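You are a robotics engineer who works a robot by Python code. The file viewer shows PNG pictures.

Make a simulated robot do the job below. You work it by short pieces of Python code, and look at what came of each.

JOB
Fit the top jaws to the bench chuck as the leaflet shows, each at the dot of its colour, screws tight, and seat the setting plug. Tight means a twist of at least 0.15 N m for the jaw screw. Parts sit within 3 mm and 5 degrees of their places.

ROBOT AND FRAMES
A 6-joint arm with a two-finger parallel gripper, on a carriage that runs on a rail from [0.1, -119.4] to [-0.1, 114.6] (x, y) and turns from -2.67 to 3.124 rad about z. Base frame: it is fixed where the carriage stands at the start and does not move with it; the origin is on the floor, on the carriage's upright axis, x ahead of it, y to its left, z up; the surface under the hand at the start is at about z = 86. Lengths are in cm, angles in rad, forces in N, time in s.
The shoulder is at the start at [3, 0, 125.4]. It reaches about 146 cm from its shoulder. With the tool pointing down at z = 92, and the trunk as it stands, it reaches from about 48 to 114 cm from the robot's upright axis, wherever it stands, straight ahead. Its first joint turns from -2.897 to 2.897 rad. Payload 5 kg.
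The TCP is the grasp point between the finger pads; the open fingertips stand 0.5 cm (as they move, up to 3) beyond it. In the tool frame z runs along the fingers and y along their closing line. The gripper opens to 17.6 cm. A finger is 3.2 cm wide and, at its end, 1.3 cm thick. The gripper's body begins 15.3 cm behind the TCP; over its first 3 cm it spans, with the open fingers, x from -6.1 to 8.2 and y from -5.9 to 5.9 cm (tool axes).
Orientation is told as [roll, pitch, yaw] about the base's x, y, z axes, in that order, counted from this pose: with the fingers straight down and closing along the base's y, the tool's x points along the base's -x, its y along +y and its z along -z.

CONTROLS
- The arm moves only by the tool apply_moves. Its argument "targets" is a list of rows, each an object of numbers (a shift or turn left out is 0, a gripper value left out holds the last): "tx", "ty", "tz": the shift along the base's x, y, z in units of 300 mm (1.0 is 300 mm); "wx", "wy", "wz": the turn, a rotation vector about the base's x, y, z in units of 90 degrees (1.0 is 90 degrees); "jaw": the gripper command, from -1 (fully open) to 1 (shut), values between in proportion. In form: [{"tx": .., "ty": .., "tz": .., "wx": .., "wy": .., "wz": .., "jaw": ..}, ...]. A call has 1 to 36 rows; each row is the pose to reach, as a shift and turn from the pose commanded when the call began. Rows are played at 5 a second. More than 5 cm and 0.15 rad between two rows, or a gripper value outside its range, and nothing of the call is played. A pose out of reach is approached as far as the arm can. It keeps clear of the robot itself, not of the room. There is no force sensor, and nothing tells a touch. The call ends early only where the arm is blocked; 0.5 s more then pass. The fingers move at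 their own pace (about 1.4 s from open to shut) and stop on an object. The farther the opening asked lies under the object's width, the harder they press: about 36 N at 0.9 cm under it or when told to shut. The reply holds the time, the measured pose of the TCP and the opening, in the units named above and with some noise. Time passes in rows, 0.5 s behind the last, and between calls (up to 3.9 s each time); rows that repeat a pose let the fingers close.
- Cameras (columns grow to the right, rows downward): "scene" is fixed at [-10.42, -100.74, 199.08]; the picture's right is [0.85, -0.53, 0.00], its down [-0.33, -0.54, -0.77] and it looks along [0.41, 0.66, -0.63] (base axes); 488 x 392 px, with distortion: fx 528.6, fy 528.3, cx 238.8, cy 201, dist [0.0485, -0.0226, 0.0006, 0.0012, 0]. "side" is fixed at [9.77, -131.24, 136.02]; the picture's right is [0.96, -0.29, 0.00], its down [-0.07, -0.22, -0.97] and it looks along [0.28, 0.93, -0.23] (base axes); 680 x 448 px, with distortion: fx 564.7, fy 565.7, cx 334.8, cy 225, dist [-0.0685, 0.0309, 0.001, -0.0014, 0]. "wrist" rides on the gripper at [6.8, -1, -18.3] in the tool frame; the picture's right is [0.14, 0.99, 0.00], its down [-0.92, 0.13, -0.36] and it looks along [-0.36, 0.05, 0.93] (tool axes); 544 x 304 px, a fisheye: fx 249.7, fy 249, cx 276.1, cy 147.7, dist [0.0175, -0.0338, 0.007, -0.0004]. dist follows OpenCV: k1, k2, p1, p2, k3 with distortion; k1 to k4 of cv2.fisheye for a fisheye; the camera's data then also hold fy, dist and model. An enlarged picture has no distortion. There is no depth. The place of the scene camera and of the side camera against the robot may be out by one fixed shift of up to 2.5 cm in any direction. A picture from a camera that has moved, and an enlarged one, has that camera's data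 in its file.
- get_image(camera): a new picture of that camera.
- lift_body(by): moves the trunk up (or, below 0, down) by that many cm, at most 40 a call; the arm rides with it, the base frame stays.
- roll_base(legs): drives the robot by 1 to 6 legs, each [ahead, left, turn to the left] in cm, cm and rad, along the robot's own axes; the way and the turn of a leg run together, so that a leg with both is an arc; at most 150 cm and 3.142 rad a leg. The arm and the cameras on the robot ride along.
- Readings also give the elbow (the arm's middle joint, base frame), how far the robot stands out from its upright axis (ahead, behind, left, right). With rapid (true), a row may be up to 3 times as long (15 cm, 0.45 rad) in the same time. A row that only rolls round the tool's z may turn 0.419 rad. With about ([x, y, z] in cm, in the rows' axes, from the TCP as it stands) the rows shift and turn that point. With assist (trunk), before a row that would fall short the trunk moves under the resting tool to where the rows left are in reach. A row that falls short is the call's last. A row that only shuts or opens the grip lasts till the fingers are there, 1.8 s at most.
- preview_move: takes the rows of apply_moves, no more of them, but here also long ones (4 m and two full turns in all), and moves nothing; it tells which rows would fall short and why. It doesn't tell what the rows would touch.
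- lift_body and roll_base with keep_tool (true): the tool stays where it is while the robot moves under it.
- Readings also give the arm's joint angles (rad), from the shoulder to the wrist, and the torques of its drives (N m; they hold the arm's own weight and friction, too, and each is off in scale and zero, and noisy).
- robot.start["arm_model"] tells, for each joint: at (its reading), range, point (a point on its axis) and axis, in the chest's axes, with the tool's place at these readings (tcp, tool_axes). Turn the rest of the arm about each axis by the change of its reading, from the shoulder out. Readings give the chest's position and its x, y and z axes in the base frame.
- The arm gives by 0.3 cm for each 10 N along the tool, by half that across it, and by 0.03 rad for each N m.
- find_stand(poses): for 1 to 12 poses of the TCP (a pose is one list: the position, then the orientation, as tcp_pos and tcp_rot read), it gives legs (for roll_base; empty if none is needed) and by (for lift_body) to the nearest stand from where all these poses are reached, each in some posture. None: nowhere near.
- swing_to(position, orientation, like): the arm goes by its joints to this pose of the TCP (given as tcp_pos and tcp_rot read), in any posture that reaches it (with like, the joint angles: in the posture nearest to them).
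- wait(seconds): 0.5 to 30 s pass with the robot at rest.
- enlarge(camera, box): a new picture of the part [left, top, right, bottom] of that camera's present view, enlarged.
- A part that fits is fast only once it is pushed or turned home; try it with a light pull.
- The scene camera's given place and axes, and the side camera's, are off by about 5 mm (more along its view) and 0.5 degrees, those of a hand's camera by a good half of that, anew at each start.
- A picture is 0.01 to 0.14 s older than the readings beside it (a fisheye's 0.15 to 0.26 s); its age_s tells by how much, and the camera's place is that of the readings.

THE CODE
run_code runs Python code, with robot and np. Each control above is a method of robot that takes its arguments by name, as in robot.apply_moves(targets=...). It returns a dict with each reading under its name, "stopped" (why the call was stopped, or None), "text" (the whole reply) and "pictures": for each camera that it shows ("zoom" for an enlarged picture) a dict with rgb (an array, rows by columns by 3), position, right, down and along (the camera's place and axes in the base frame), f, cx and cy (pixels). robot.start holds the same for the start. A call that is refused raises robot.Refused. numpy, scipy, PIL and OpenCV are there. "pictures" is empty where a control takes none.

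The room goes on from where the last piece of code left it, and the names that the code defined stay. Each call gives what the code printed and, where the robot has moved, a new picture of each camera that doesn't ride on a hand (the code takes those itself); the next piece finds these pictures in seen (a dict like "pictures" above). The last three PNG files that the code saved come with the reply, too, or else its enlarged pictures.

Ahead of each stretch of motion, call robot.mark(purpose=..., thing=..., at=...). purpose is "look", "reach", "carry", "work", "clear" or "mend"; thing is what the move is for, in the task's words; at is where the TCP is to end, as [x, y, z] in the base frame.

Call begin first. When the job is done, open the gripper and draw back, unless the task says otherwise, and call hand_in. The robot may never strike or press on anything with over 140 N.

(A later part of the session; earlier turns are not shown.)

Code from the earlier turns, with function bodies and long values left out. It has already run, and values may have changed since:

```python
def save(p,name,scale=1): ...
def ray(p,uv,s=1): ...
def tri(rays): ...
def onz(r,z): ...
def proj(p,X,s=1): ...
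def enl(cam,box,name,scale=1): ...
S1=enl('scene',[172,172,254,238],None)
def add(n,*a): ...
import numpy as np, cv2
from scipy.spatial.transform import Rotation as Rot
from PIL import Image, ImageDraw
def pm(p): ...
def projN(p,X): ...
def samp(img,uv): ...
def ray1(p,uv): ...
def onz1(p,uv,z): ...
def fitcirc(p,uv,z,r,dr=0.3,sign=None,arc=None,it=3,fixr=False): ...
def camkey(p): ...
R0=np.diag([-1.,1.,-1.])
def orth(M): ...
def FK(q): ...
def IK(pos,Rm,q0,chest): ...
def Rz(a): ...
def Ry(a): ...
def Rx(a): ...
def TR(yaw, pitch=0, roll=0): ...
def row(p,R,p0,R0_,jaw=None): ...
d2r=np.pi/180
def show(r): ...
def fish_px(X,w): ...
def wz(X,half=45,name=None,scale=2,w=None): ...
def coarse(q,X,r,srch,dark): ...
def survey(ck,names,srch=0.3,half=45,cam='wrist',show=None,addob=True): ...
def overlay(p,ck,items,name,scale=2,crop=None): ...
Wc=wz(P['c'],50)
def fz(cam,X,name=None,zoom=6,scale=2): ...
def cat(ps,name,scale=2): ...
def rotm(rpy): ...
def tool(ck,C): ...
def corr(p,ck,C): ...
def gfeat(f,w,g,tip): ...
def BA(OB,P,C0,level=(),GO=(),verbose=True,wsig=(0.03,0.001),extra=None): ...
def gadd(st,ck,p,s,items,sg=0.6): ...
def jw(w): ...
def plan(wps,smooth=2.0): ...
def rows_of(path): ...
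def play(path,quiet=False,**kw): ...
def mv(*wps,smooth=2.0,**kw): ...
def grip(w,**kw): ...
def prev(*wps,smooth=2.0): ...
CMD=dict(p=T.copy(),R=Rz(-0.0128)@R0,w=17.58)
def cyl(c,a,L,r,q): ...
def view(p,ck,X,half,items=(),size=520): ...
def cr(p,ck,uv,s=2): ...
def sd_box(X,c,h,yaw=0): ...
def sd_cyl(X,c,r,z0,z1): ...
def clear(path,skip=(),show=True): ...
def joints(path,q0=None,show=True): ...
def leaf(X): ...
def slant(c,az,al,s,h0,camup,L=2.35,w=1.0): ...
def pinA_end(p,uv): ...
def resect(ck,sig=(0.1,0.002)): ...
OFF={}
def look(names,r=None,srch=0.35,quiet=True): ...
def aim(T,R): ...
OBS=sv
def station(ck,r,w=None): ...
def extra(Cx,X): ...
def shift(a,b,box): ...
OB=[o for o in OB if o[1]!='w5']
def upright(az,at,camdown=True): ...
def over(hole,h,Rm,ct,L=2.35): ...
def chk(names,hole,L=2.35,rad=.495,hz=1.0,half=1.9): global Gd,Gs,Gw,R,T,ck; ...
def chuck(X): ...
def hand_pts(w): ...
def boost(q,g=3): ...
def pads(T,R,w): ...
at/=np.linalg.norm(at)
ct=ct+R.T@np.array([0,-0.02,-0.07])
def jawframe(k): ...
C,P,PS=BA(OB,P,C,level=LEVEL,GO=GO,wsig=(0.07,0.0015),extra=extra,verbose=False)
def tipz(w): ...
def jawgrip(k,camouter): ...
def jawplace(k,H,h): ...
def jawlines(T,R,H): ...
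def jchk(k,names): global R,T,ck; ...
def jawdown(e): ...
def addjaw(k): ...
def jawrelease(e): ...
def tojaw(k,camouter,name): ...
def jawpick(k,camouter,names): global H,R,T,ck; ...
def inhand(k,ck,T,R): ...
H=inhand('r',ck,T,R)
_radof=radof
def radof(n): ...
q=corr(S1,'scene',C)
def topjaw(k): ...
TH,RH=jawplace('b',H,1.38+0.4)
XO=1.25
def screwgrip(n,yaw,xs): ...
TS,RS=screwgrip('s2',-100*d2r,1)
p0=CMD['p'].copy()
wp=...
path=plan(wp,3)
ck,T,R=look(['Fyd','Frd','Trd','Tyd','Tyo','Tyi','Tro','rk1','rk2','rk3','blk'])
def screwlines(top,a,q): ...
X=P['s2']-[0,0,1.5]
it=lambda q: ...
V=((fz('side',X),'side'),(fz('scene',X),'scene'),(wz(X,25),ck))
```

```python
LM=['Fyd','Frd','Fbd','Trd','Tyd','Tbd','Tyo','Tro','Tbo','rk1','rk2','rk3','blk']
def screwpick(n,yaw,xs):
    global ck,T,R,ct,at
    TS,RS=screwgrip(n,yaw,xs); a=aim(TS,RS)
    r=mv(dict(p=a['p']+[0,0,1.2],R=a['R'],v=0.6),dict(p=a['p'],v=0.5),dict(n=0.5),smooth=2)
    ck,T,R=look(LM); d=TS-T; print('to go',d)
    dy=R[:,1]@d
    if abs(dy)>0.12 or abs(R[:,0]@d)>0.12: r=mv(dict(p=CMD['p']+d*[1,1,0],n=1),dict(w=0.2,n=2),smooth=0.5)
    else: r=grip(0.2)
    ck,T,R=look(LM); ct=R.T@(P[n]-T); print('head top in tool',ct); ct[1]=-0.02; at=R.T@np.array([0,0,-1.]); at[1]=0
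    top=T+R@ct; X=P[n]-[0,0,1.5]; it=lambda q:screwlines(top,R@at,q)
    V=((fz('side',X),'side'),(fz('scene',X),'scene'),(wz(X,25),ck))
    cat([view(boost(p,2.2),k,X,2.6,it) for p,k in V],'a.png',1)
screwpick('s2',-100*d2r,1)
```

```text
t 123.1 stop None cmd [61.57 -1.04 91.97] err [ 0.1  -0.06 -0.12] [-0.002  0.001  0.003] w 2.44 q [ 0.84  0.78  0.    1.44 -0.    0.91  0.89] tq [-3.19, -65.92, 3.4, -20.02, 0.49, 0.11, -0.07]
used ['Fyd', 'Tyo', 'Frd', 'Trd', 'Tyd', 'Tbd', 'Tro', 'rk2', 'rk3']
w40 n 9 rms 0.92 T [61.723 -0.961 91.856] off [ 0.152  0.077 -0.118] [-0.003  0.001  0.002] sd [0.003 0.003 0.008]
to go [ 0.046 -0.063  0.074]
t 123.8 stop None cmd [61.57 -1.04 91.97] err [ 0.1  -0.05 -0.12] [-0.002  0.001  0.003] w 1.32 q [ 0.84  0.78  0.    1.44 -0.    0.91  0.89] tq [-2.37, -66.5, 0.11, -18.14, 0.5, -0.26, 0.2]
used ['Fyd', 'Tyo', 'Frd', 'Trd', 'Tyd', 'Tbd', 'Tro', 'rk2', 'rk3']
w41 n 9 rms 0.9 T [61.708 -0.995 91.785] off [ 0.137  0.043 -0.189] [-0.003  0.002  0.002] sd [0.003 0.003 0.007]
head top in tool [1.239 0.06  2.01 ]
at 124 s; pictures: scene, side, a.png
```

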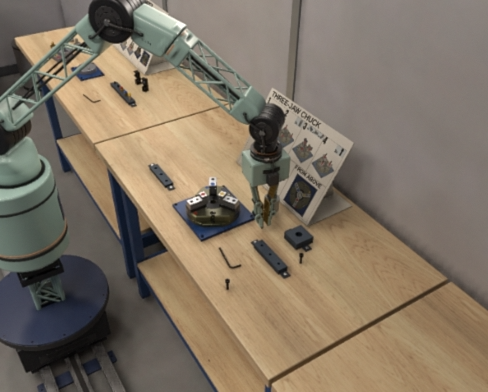

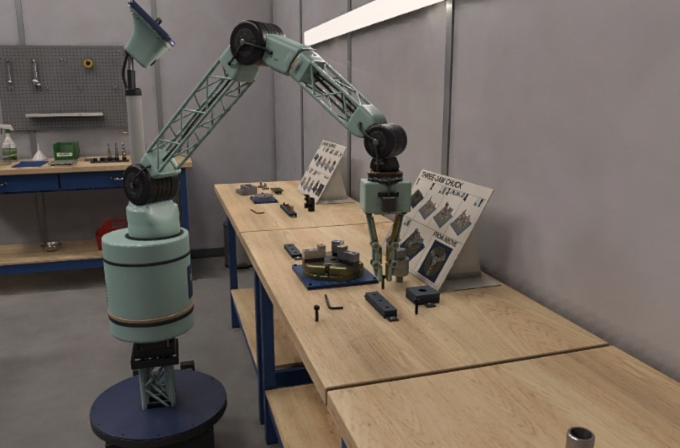

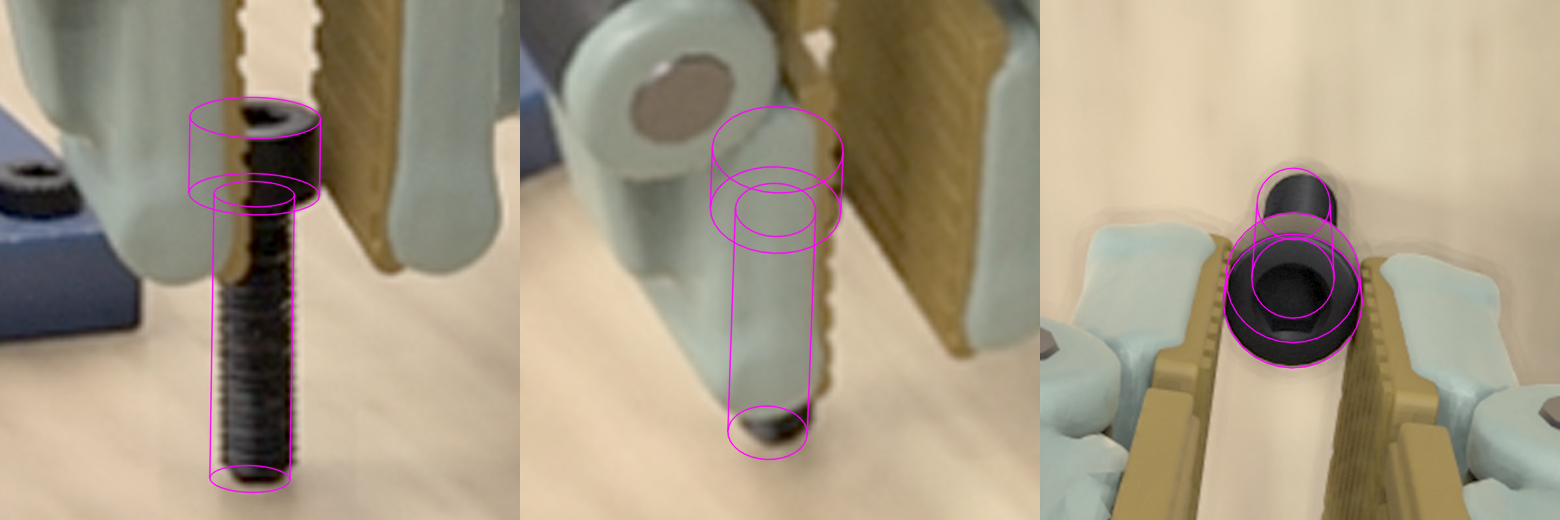

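```python
OBS.pop('s2')
def shole(k): return np.r_[(P['T'+k+'i'][:2]+P[k+'i'][:2])/2,P[k+'i'][2]+2.2]
def sover(k,h,Rm): return shole(k)+[0,0,h]-Rm@(ct+at*3.8)
def schk(k,hz=1.2,half=2.6):
    global ck,T,R
    ck,T,R=look([n for n in LM+['pk1','pk2','pk3'] if n[:2]!='T'+k or n[2]=='d']); top=T+R@ct; e=top+R@at*3.8-shole(k); print('tip - hole',e)
    X=shole(k)+[0,0,hz]; it=lambda q:screwlines(top,R@at,q)+[(np.r_[P['T'+k+'i'][:2],shole(k)[2]],.45)]
    V=((boost(fz('side',X),2.2),'side'),(boost(fz('scene',X),2.2),'scene'),(boost(wz(X,28),2.2),ck))
    A=[view(p,kk,X,half,it) for p,kk in V]; B=[view(p,kk,X,half) for p,kk in V]
    Image.fromarray(np.vstack([np.hstack([a_['rgb'] for a_ in A]),np.hstack([a_['rgb'] for a_ in B])])).save('a.png')
    return e
P['Tbi']=P['bi']+[0.012,0.0,2.2]
RH=TR(-32*d2r); TH=sover('y',0.5,RH)
robot.mark(purpose='carry',thing='first screw',at=[float(x) for x in sover('y',-2.2,RH)]); p0=CMD['p'].copy()
wp=[dict(p=p0+[0,0,1.5],v=1),dict(p=p0+[-1,1,10],R=TR(-75*d2r),v=3),dict(p=TH+[0.6,-0.9,1.6],R=RH,v=2.6),dict(p=TH+[0,0,0.9],v=1),dict(p=TH+[0,0,0.12],v=0.45),dict(n=1)]
path=plan(wp,2.5); clear(path); r=play(path)
e=schk('y')
```

```text
clearance [('Ty', (2.4, 15)), ('plug', (2.76, 1)), ('table', (3.44, 0)), ('rack', (3.84, 0)), ('plate', (4.26, 0))] of 17
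t 127.3 stop None cmd [ 56.36   9.1  100.72] err [ 0.03  0.11 -0.14] [ 0.004  0.003 -0.005] w 1.32 q [ 0.8   0.57  0.    1.67 -0.    0.9  -0.26] tq [-1.42, -56.18, 1.89, -20.49, 0.28, 0.1, -0.02]
used ['Frd', 'Trd', 'Tro', 'Fbd', 'Tbd', 'Tbo', 'Tyd', 'rk1', 'rk2', 'rk3', 'pk1', 'pk2', 'pk3']
w42 n 13 rms 0.58 T [ 56.443   9.168 100.714] off [ 0.082  0.069 -0.003] [ 0.002  0.004 -0.005] sd [0.005 0.003 0.005]
tip - hole [0.061 0.085 0.623]
at 127 s; pictures: scene, side, a.png
```

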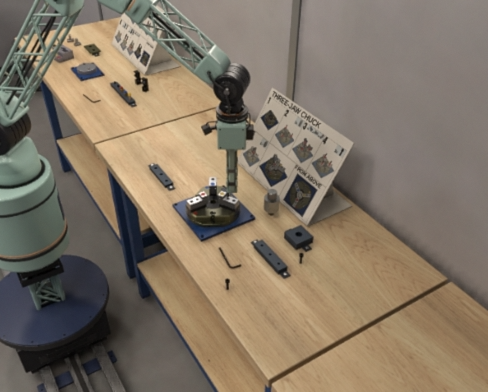

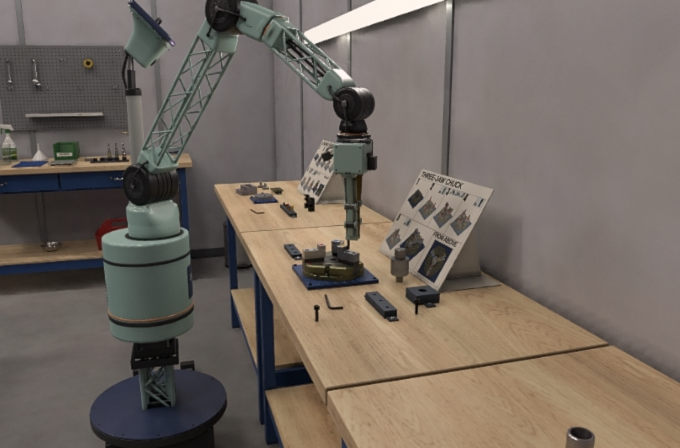

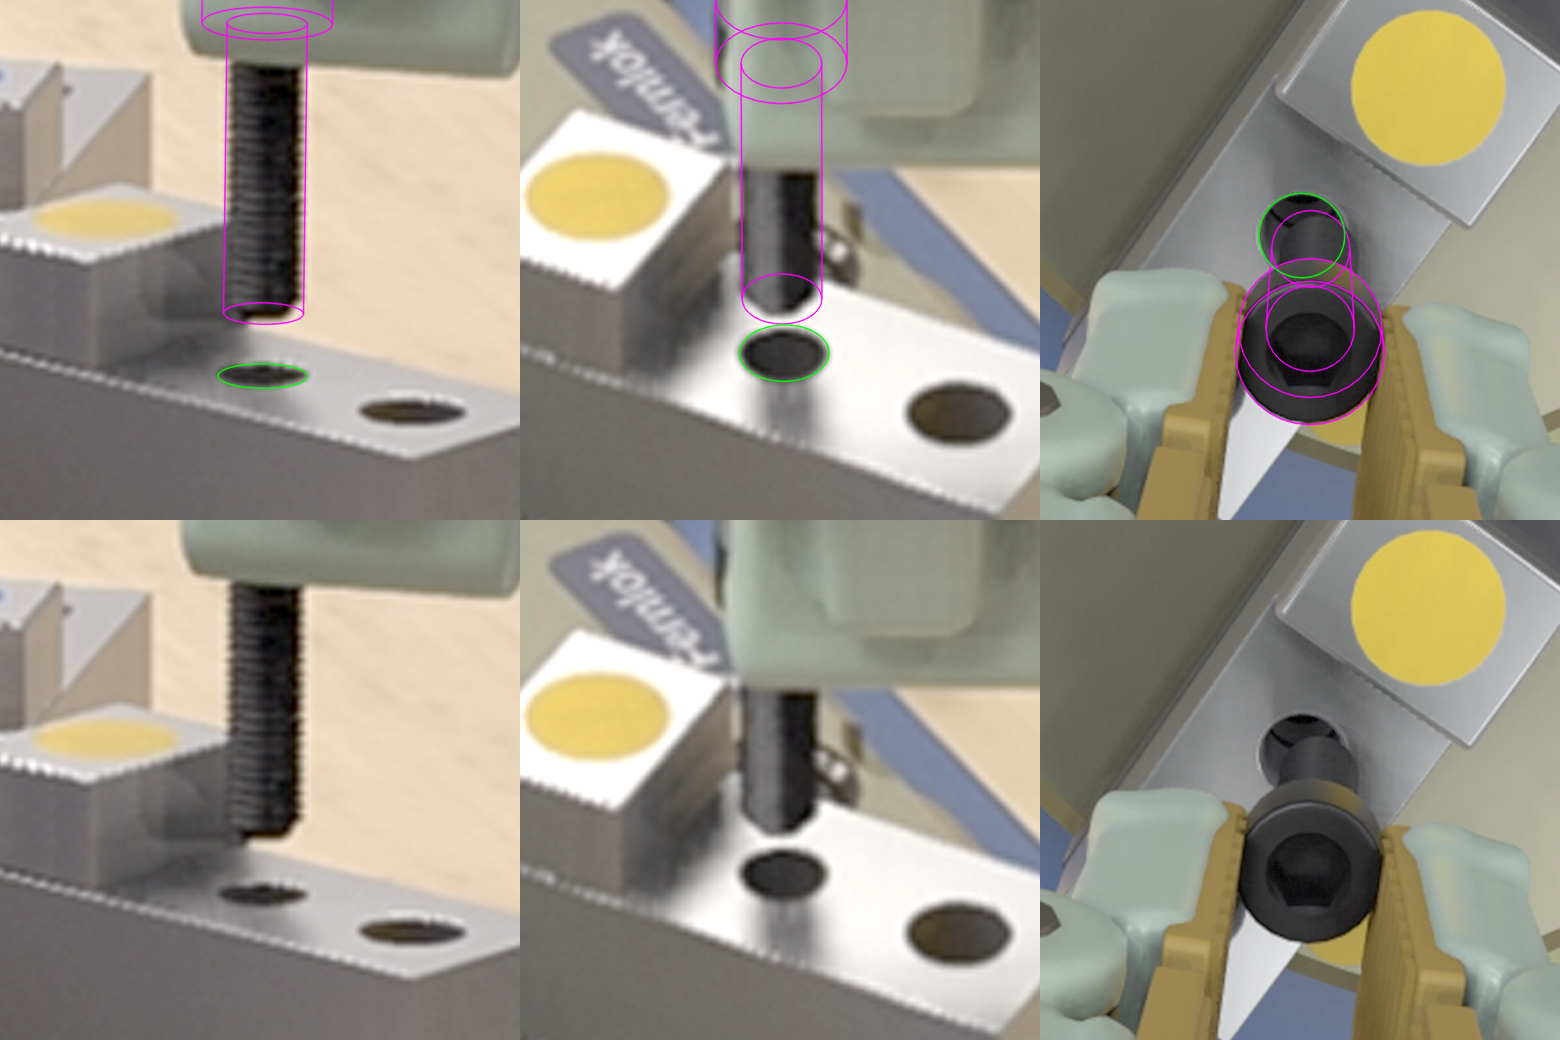

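```python
ct=ct+np.array([0,0.02,0])
p0=CMD['p'].copy(); lat=np.array([-0.07,-0.11,0])
r=mv(dict(p=p0+lat+[0,0,-0.35],v=0.25),dict(p=p0+lat+[0,0,-1.15],v=0.25),smooth=1.2)
if r['tcp_pos'][2]-CMD['p'][2]<0.25:
    r=mv(dict(p=p0+lat+[0,0,-2.75],v=0.45),dict(n=0.7),smooth=1.2)
e=schk('y')
```

```text
t 128.7 stop None cmd [56.29  8.99 99.57] err [ 0.13  0.03 -0.2 ] [ 0.004  0.003 -0.005] w 1.32 q [ 0.8   0.58  0.    1.68 -0.    0.88 -0.26] tq [-3.26, -54.94, 3.4, -18.33, 0.64, 0.12, -0.23]
t 130.0 stop None cmd [56.29  8.99 97.97] err [-0.01  0.03 -0.19] [ 0.004  0.003 -0.003] w 1.32 q [ 0.81  0.6   0.    1.7   0.    0.86 -0.26] tq [-1.07, -57.54, 1.3, -20.48, 0.18, -0.21, -0.05]
used ['Frd', 'Fbd', 'Tbo', 'Trd', 'Tyd', 'Tbd', 'rk1', 'rk2', 'rk3', 'pk1', 'pk2', 'pk3']
w43 n 12 rms 0.93 T [56.27   8.984 97.924] off [-0.021 -0.004 -0.043] [ 0.002  0.003 -0.005] sd [0.004 0.003 0.005]
tip - hole [-0.097 -0.079 -2.168]
at 130 s; pictures: scene, side, a.png
```

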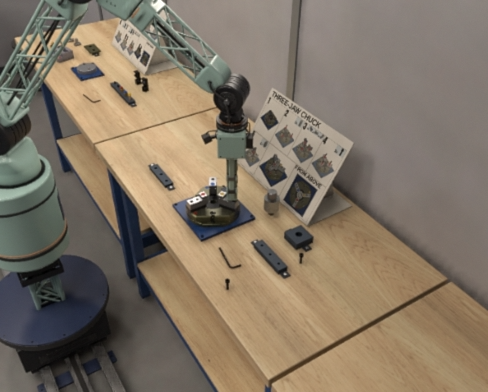

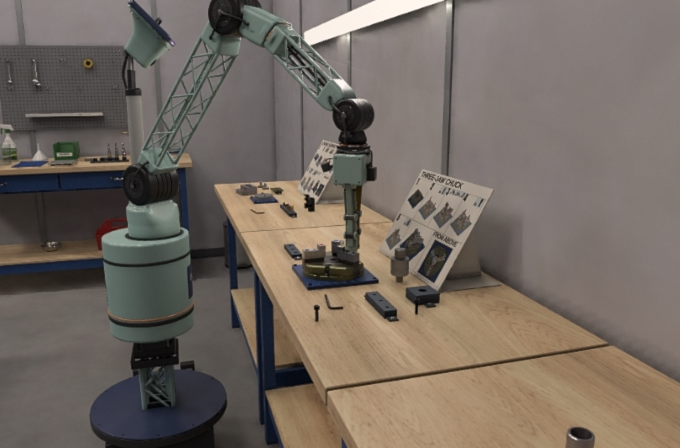

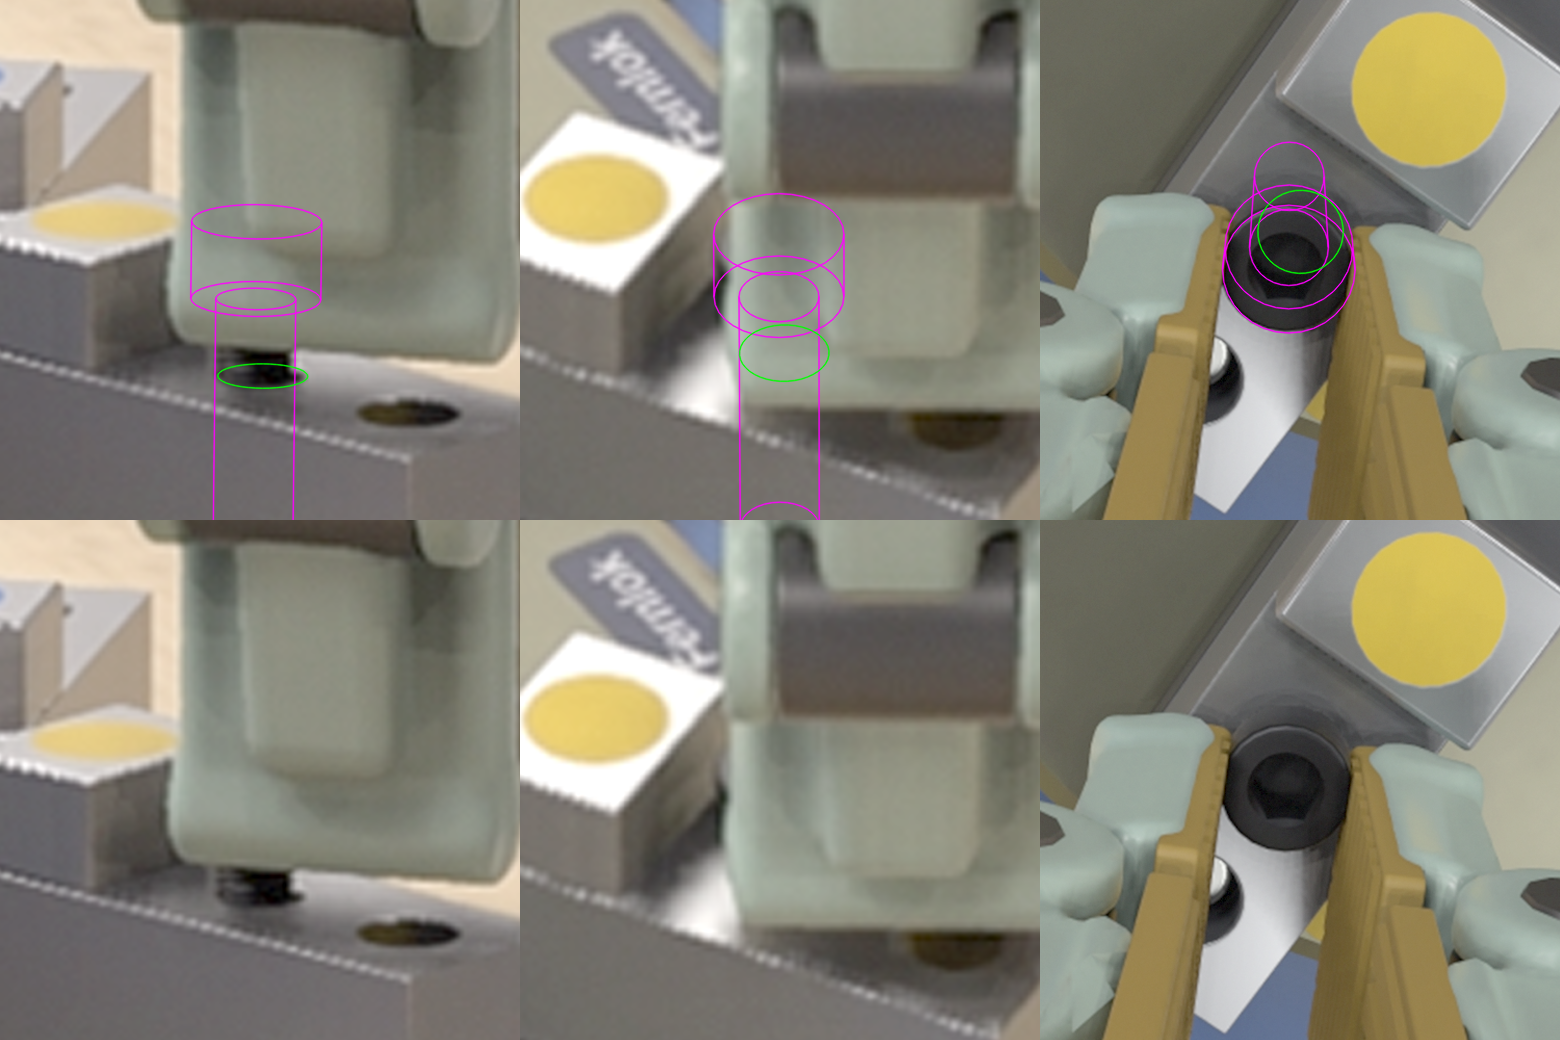

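```python
p0=CMD['p'].copy()
r=mv(dict(p=p0+[0.07,0.07,0],n=1),dict(p=p0+[0.07,0.07,-0.45],v=0.18),dict(n=0.7),smooth=1)
e=schk('y')
```

```text
t 131.2 stop None cmd [56.36  9.06 97.52] err [ 0.04 -0.01  0.11] [ 0.     0.006 -0.005] w 1.29 q [ 0.8   0.6   0.    1.7  -0.    0.85 -0.25] tq [-1.17, -54.61, 2.7, -20.33, 0.45, -0.34, 0.26]
used ['Frd', 'Fbd', 'Tbo', 'Trd', 'Tyd', 'Tbd', 'rk1', 'rk2', 'rk3', 'pk1', 'pk2', 'pk3']
w44 n 12 rms 2.45 T [56.397  9.076 97.538] off [0.036 0.017 0.021] [ 0.001  0.005 -0.006] sd [0.006 0.004 0.006]
tip - hole [ 0.023  0.009 -2.553]
at 131 s; pictures: scene, side, a.png
```

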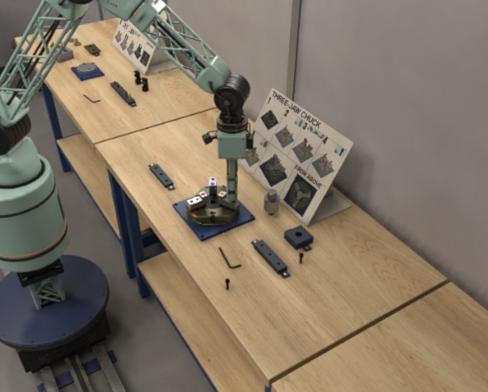

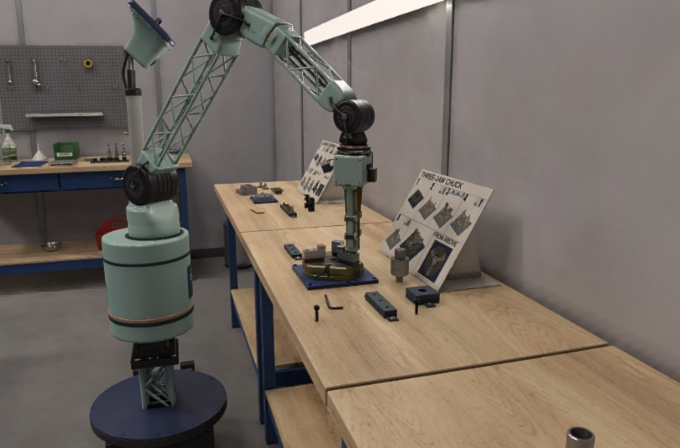

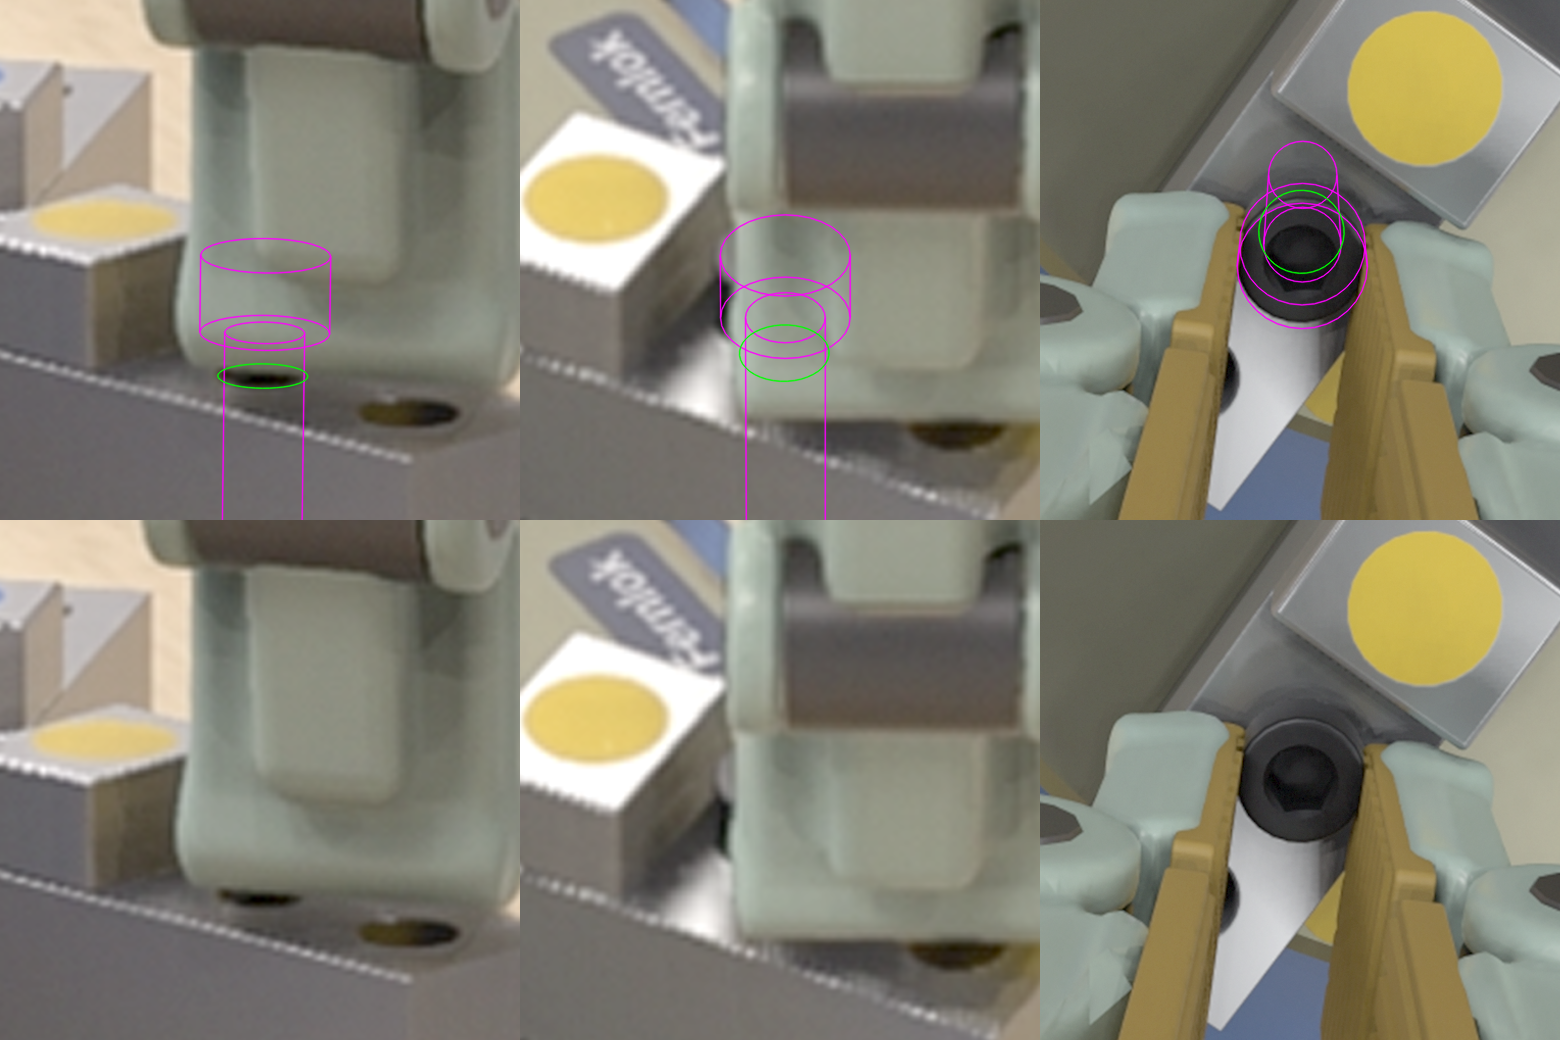

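```python
def resid(ck):
    for o in OB:
        if o[1]==ck:
            q=corr(o[2],ck,C); print(o[0],(onz1(q,o[3],P[o[0]][2])-P[o[0]])[:2].round(3),end='; ')
resid(ck)
Gw=wz(T+R@ct,14); cat([view(boost(Gw,3),ck,T+R@ct,1.3,size=700),view(boost(fz('side',shole('y')),2.4),'side',shole('y')+[0,0,.8],2.2,lambda q:pads(T,R,1.3),size=700)],'a.png',1)
```

```text
Frd [ 0.009 -0.006]; Fbd [-0.006 -0.   ]; Tbo [-0.005 -0.002]; Trd [0.014 0.002]; Tyd [-0.029 -0.033]; Tbd [0.004 0.013]; rk1 [ 0.    -0.002]; rk2 [-0.001 -0.004]; rk3 [-0.002 -0.003]; pk1 [0.004 0.011]; pk2 [0.002 0.009]; pk3 [-0.001  0.001];
at 131 s; pictures: a.png
```

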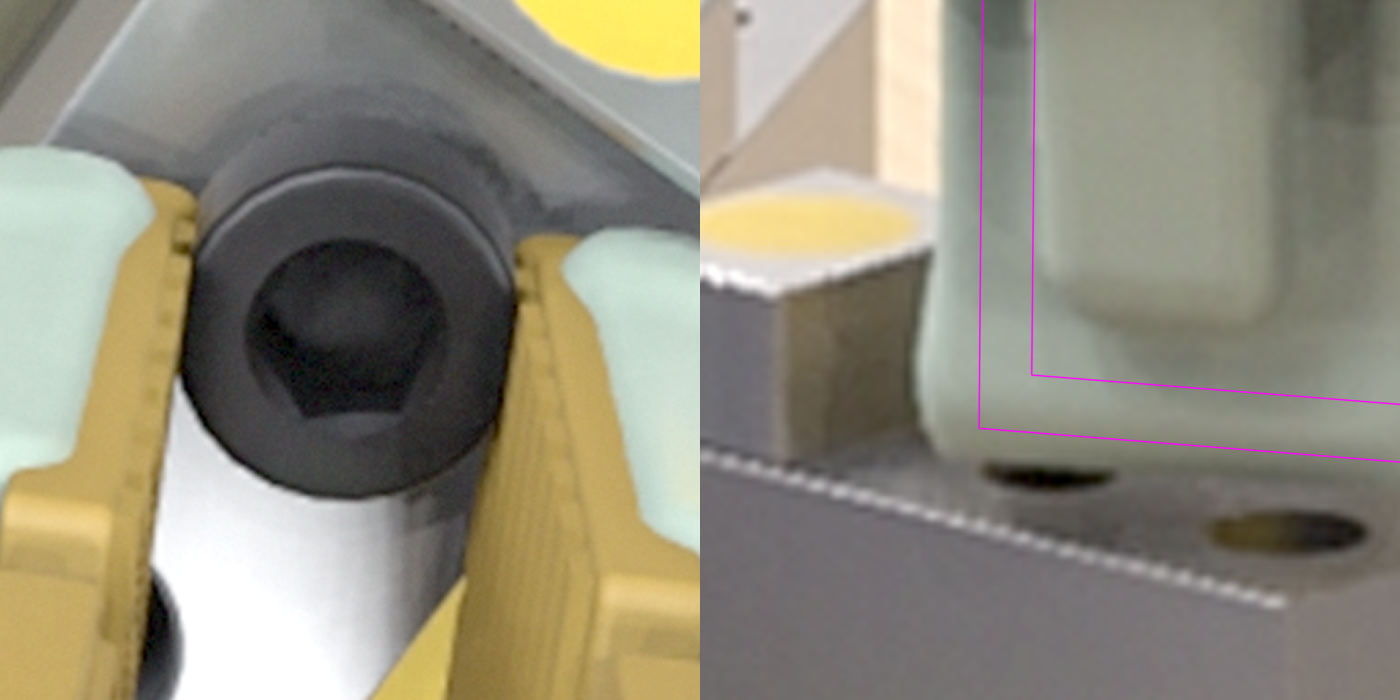

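```python
LM=['Fyd','Frd','Fbd','Trd','Tbd','Tro','Tbo','rk1','rk2','rk3','blk']
Gd0=fz('side',shole('y')+[0,0,2.5])
p0=CMD['p'].copy()
r=mv(dict(p=p0+[0.0,0.0,-0.25],v=0.15),dict(n=0.7),smooth=0.8)
Gd1=fz('side',shole('y')+[0,0,2.5])
def zshift(a,b,X,half=(1.2,1.5)):
    q=corr(a,'side',C); u=projN(q,X); s=q['f']/((X-q['position'])@q['along'])
    box=[int(u[0]-half[0]*s),int(u[1]-half[1]*s),int(u[0]+half[0]*s),int(u[1]+half[1]*s)]
    d=shift(a,b,box)-[b['cx']-a['cx'],b['cy']-a['cy']]; return d/s
print('hand moved (right, down) cm',zshift(Gd0,Gd1,T+[0,0,1.2]))
e=schk('y')
```

```text
t 132.1 stop None cmd [56.36  9.06 97.27] err [ 0.04 -0.01  0.36] [ 0.002  0.006 -0.005] w 1.29 q [ 0.8   0.6   0.    1.7  -0.    0.86 -0.25] tq [-1.88, -48.34, 0.66, -15.58, 0.49, -0.47, -0.32]
hand moved (right, down) cm [0.001 0.005]
used ['Frd', 'Fbd', 'Tbo', 'Trd', 'Tbd', 'rk1', 'rk2', 'rk3', 'pk1', 'pk2', 'pk3']
w45 n 11 rms 0.95 T [56.383  9.067 97.536] off [0.022 0.008 0.269] [ 0.003  0.004 -0.006] sd [0.005 0.004 0.006]
tip - hole [ 0.012  0.008 -2.554]
at 132 s; pictures: scene, side, a.png
```

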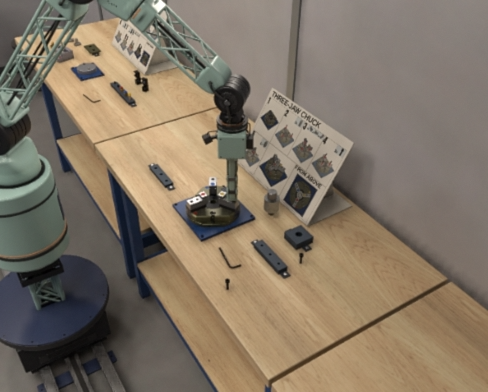

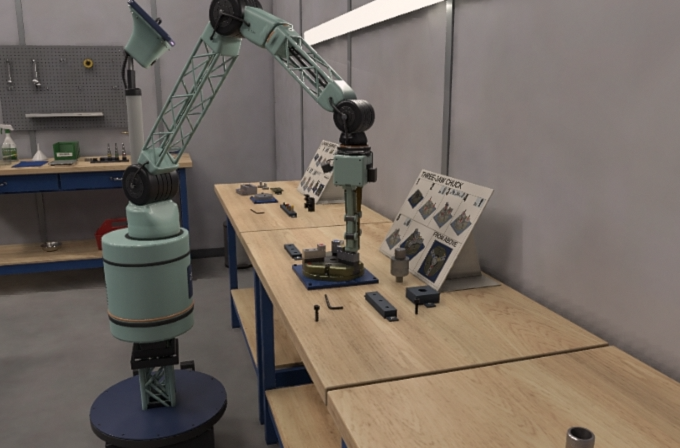

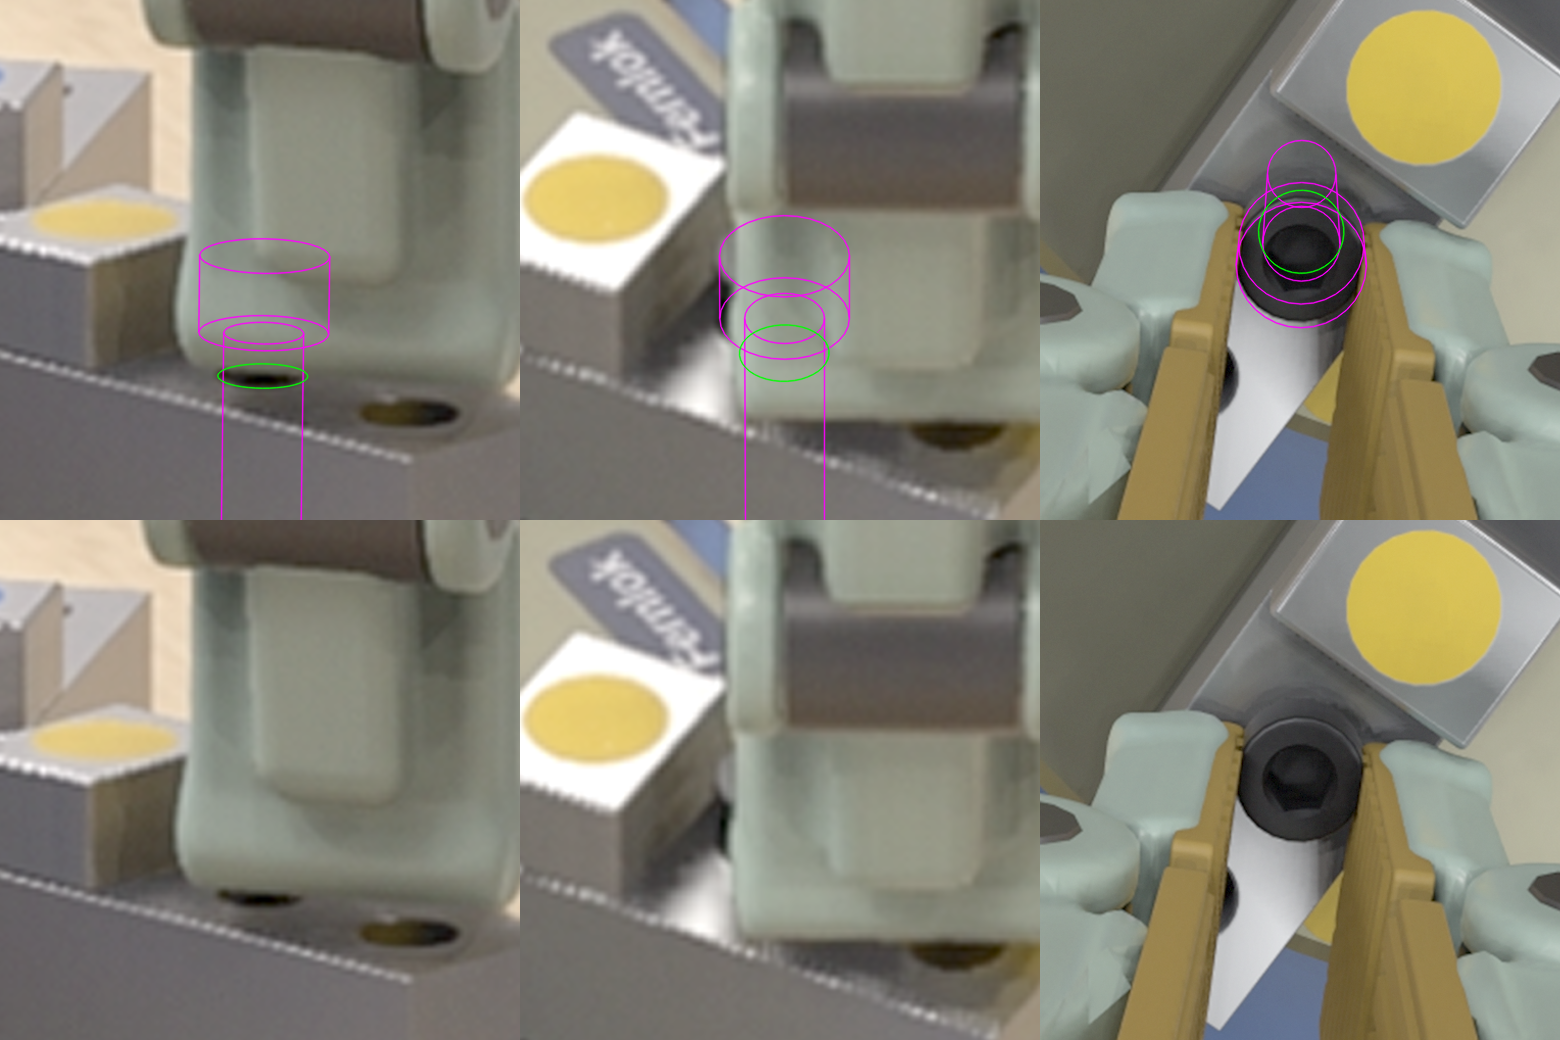

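```python
def turnpath(axis_xy,dyaw,dz=0,om=0.14,w=None,smooth=1.5,off=None):
    """turn the commanded pose about an upright axis (true place axis_xy)"""
    off=OFF['p'] if off is None else off
    c=np.r_[np.array(axis_xy)[:2]-off[:2],0]; n=max(2,int(np.ceil(abs(dyaw)/0.1))); wp=[]
    for i in range(1,n+1):
        Q=Rz(dyaw*i/n); wp.append(dict(p=c+Q@(CMD['p']-c)+[0,0,dz*i/n],R=Q@CMD['R'],om=om,n=0.01))
        if w is not None: wp[-1]['w']=w
    return plan(wp,smooth)
robot.mark(purpose='work',thing='first screw',at=[float(x) for x in CMD['p']])
z0=T[2]
path=turnpath(P['yi'],-58*d2r,dz=0.03); r=play(path+[path[-1]])
e=schk('y'); print('dz',T[2]-z0)
```

```text
t 134.3 stop None cmd [55.25  8.43 97.3 ] err [-0.05 -0.01  0.18] [ 0.005 -0.    -0.   ] w 1.24 q [0.82 0.59 0.   1.7  0.   0.84 0.73] tq [-1.53, -48.21, 4.08, -15.82, -0.25, -0.82, 0.2]
used ['Fyd', 'Frd', 'Tro', 'Tbd', 'Trd', 'rk1', 'rk2', 'rk3']
w46 n 8 rms 1.18 T [55.293  8.437 97.501] off [0.04  0.009 0.204] [ 0.004 -0.001  0.002] sd [0.005 0.004 0.01 ]
tip - hole [ 0.011 -0.035 -2.592]
dz -0.035653796553773986
at 134 s; pictures: scene, side, a.png
```

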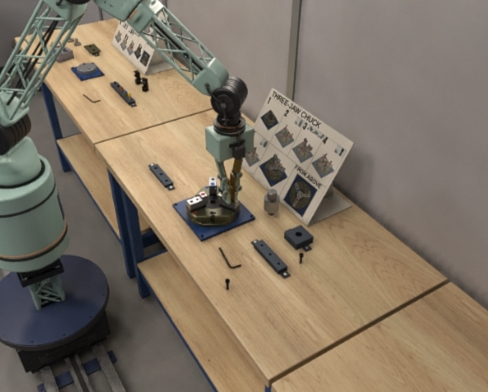

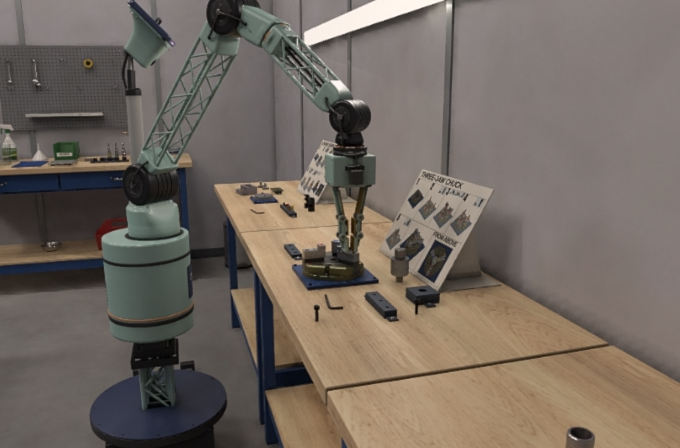

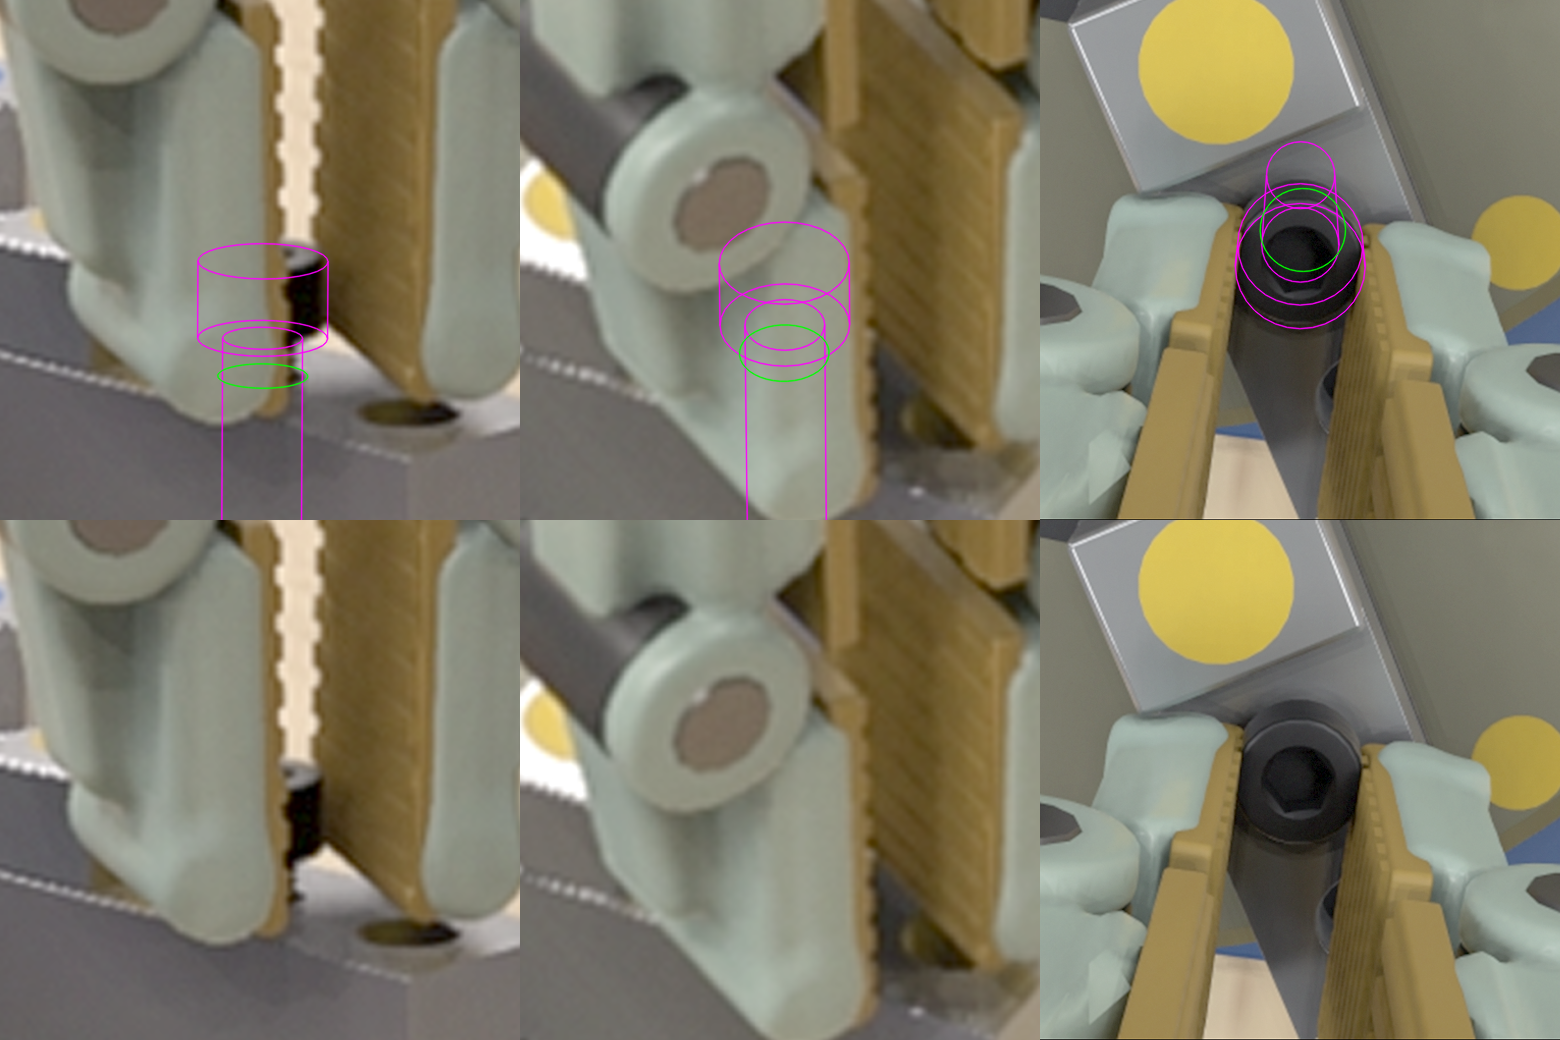

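```python
def screwrelease(k,name):
    p0=CMD['p'].copy(); robot.mark(purpose='clear',thing=name,at=[float(x) for x in p0+[0,0,3]])
    r=mv(dict(p=p0+[0,0,0.25],n=1),dict(w=2.4,n=2),smooth=0.5)
    OBS['S'+k]=(lambda c:lambda X:sd_cyl(X,c,.65,94.3,95.55))(P[k+'i'].copy())
def toscrew(n,yaw,xs,name,via=()):
    TS,RS=screwgrip(n,yaw,xs); robot.mark(purpose='reach',thing=name,at=[float(x) for x in TS]); p0=CMD['p'].copy()
    d=TS-p0; d[2]=0; d/=np.linalg.norm(d)
    wp=[dict(p=p0+[0,0,1.5],v=1.0),dict(p=p0+[0,0,3.4],v=2.0),*via,dict(p=np.r_[(TS-2.5*d)[:2],99.5],R=RS,v=3.8),dict(p=TS+[0,0,5],v=2),dict(p=TS+[0,0,2.3],v=0.8),dict(n=1)]
    path=plan(wp,3); clear(path); joints(path); play(path)
    global ck,T,R
    ck,T,R=look(LM)
    X=P[n]-[0,0,1.5]; it=lambda q:screwlines(P[n],[0,0,-1],q)
    V=((fz('side',X),'side'),(fz('scene',X),'scene'),(wz(X,25),ck))
    cat([view(boost(p,2.2),k,X,2.6,it) for p,k in V],'a.png',1)
def headview(k,name,gap=0.45):
    X=shole(k)+[0,0,0.8]; it=lambda q:screwlines(np.r_[P[k+'i'][:2],shole(k)[2]+gap+0.8],[0,0,-1],q)[:4]
    V=((boost(fz('side',X),2.2),'side'),(boost(fz('scene',X),2.2),'scene'))
    cat([view(p,kk,X,1.6,i) for p,kk in V for i in(it,())],name,0.8)
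screwrelease('y','first screw')
toscrew('s3',-92*d2r,-1,'second screw')
headview('y','b.png')
```

```text
t 135.7 stop None cmd [55.25  8.43 97.55] err [ 0.02 -0.15 -0.24] [ 0.002 -0.    -0.002] w 2.43 q [ 0.82  0.6   0.    1.71 -0.    0.84  0.74] tq [-4.15, -56.46, 1.36, -19.54, 0.26, -0.16, -0.03]
clearance [('Ty', (0.18, 0)), ('Sy', (0.55, 1)), ('s3', (1.79, 18)), ('my', (2.89, 0)), ('blk', (3.59, 18))] of 19
q end [ 0.93  1.    0.    0.89 -0.    1.24  0.66] min [ 0.82  0.58  0.    0.88 -0.    0.85  0.66] max [ 0.93  1.    0.    1.71 -0.    1.27  0.73] step [0.02 0.06 0.   0.12 0.   0.06 0.01]
t 139.5 stop None cmd [ 63.21 -17.39  94.23] err [-0.1   0.27 -0.13] [-0.002 -0.002 -0.003] w 2.43 q [0.93 1.   0.   0.91 0.   1.23 0.66] tq [-1.19, -76.83, 1.12, -20.29, 0.09, -0.05, 0.14]
used ['rk1', 'rk2', 'rk3', 'blk']
w47 n 4 rms 0.26 T [ 63.219 -17.277  94.173] off [ 0.009  0.113 -0.055] [-0.002 -0.001 -0.003] sd [0.014 0.011 0.015]
at 140 s; pictures: scene, side, a.png, b.png
```

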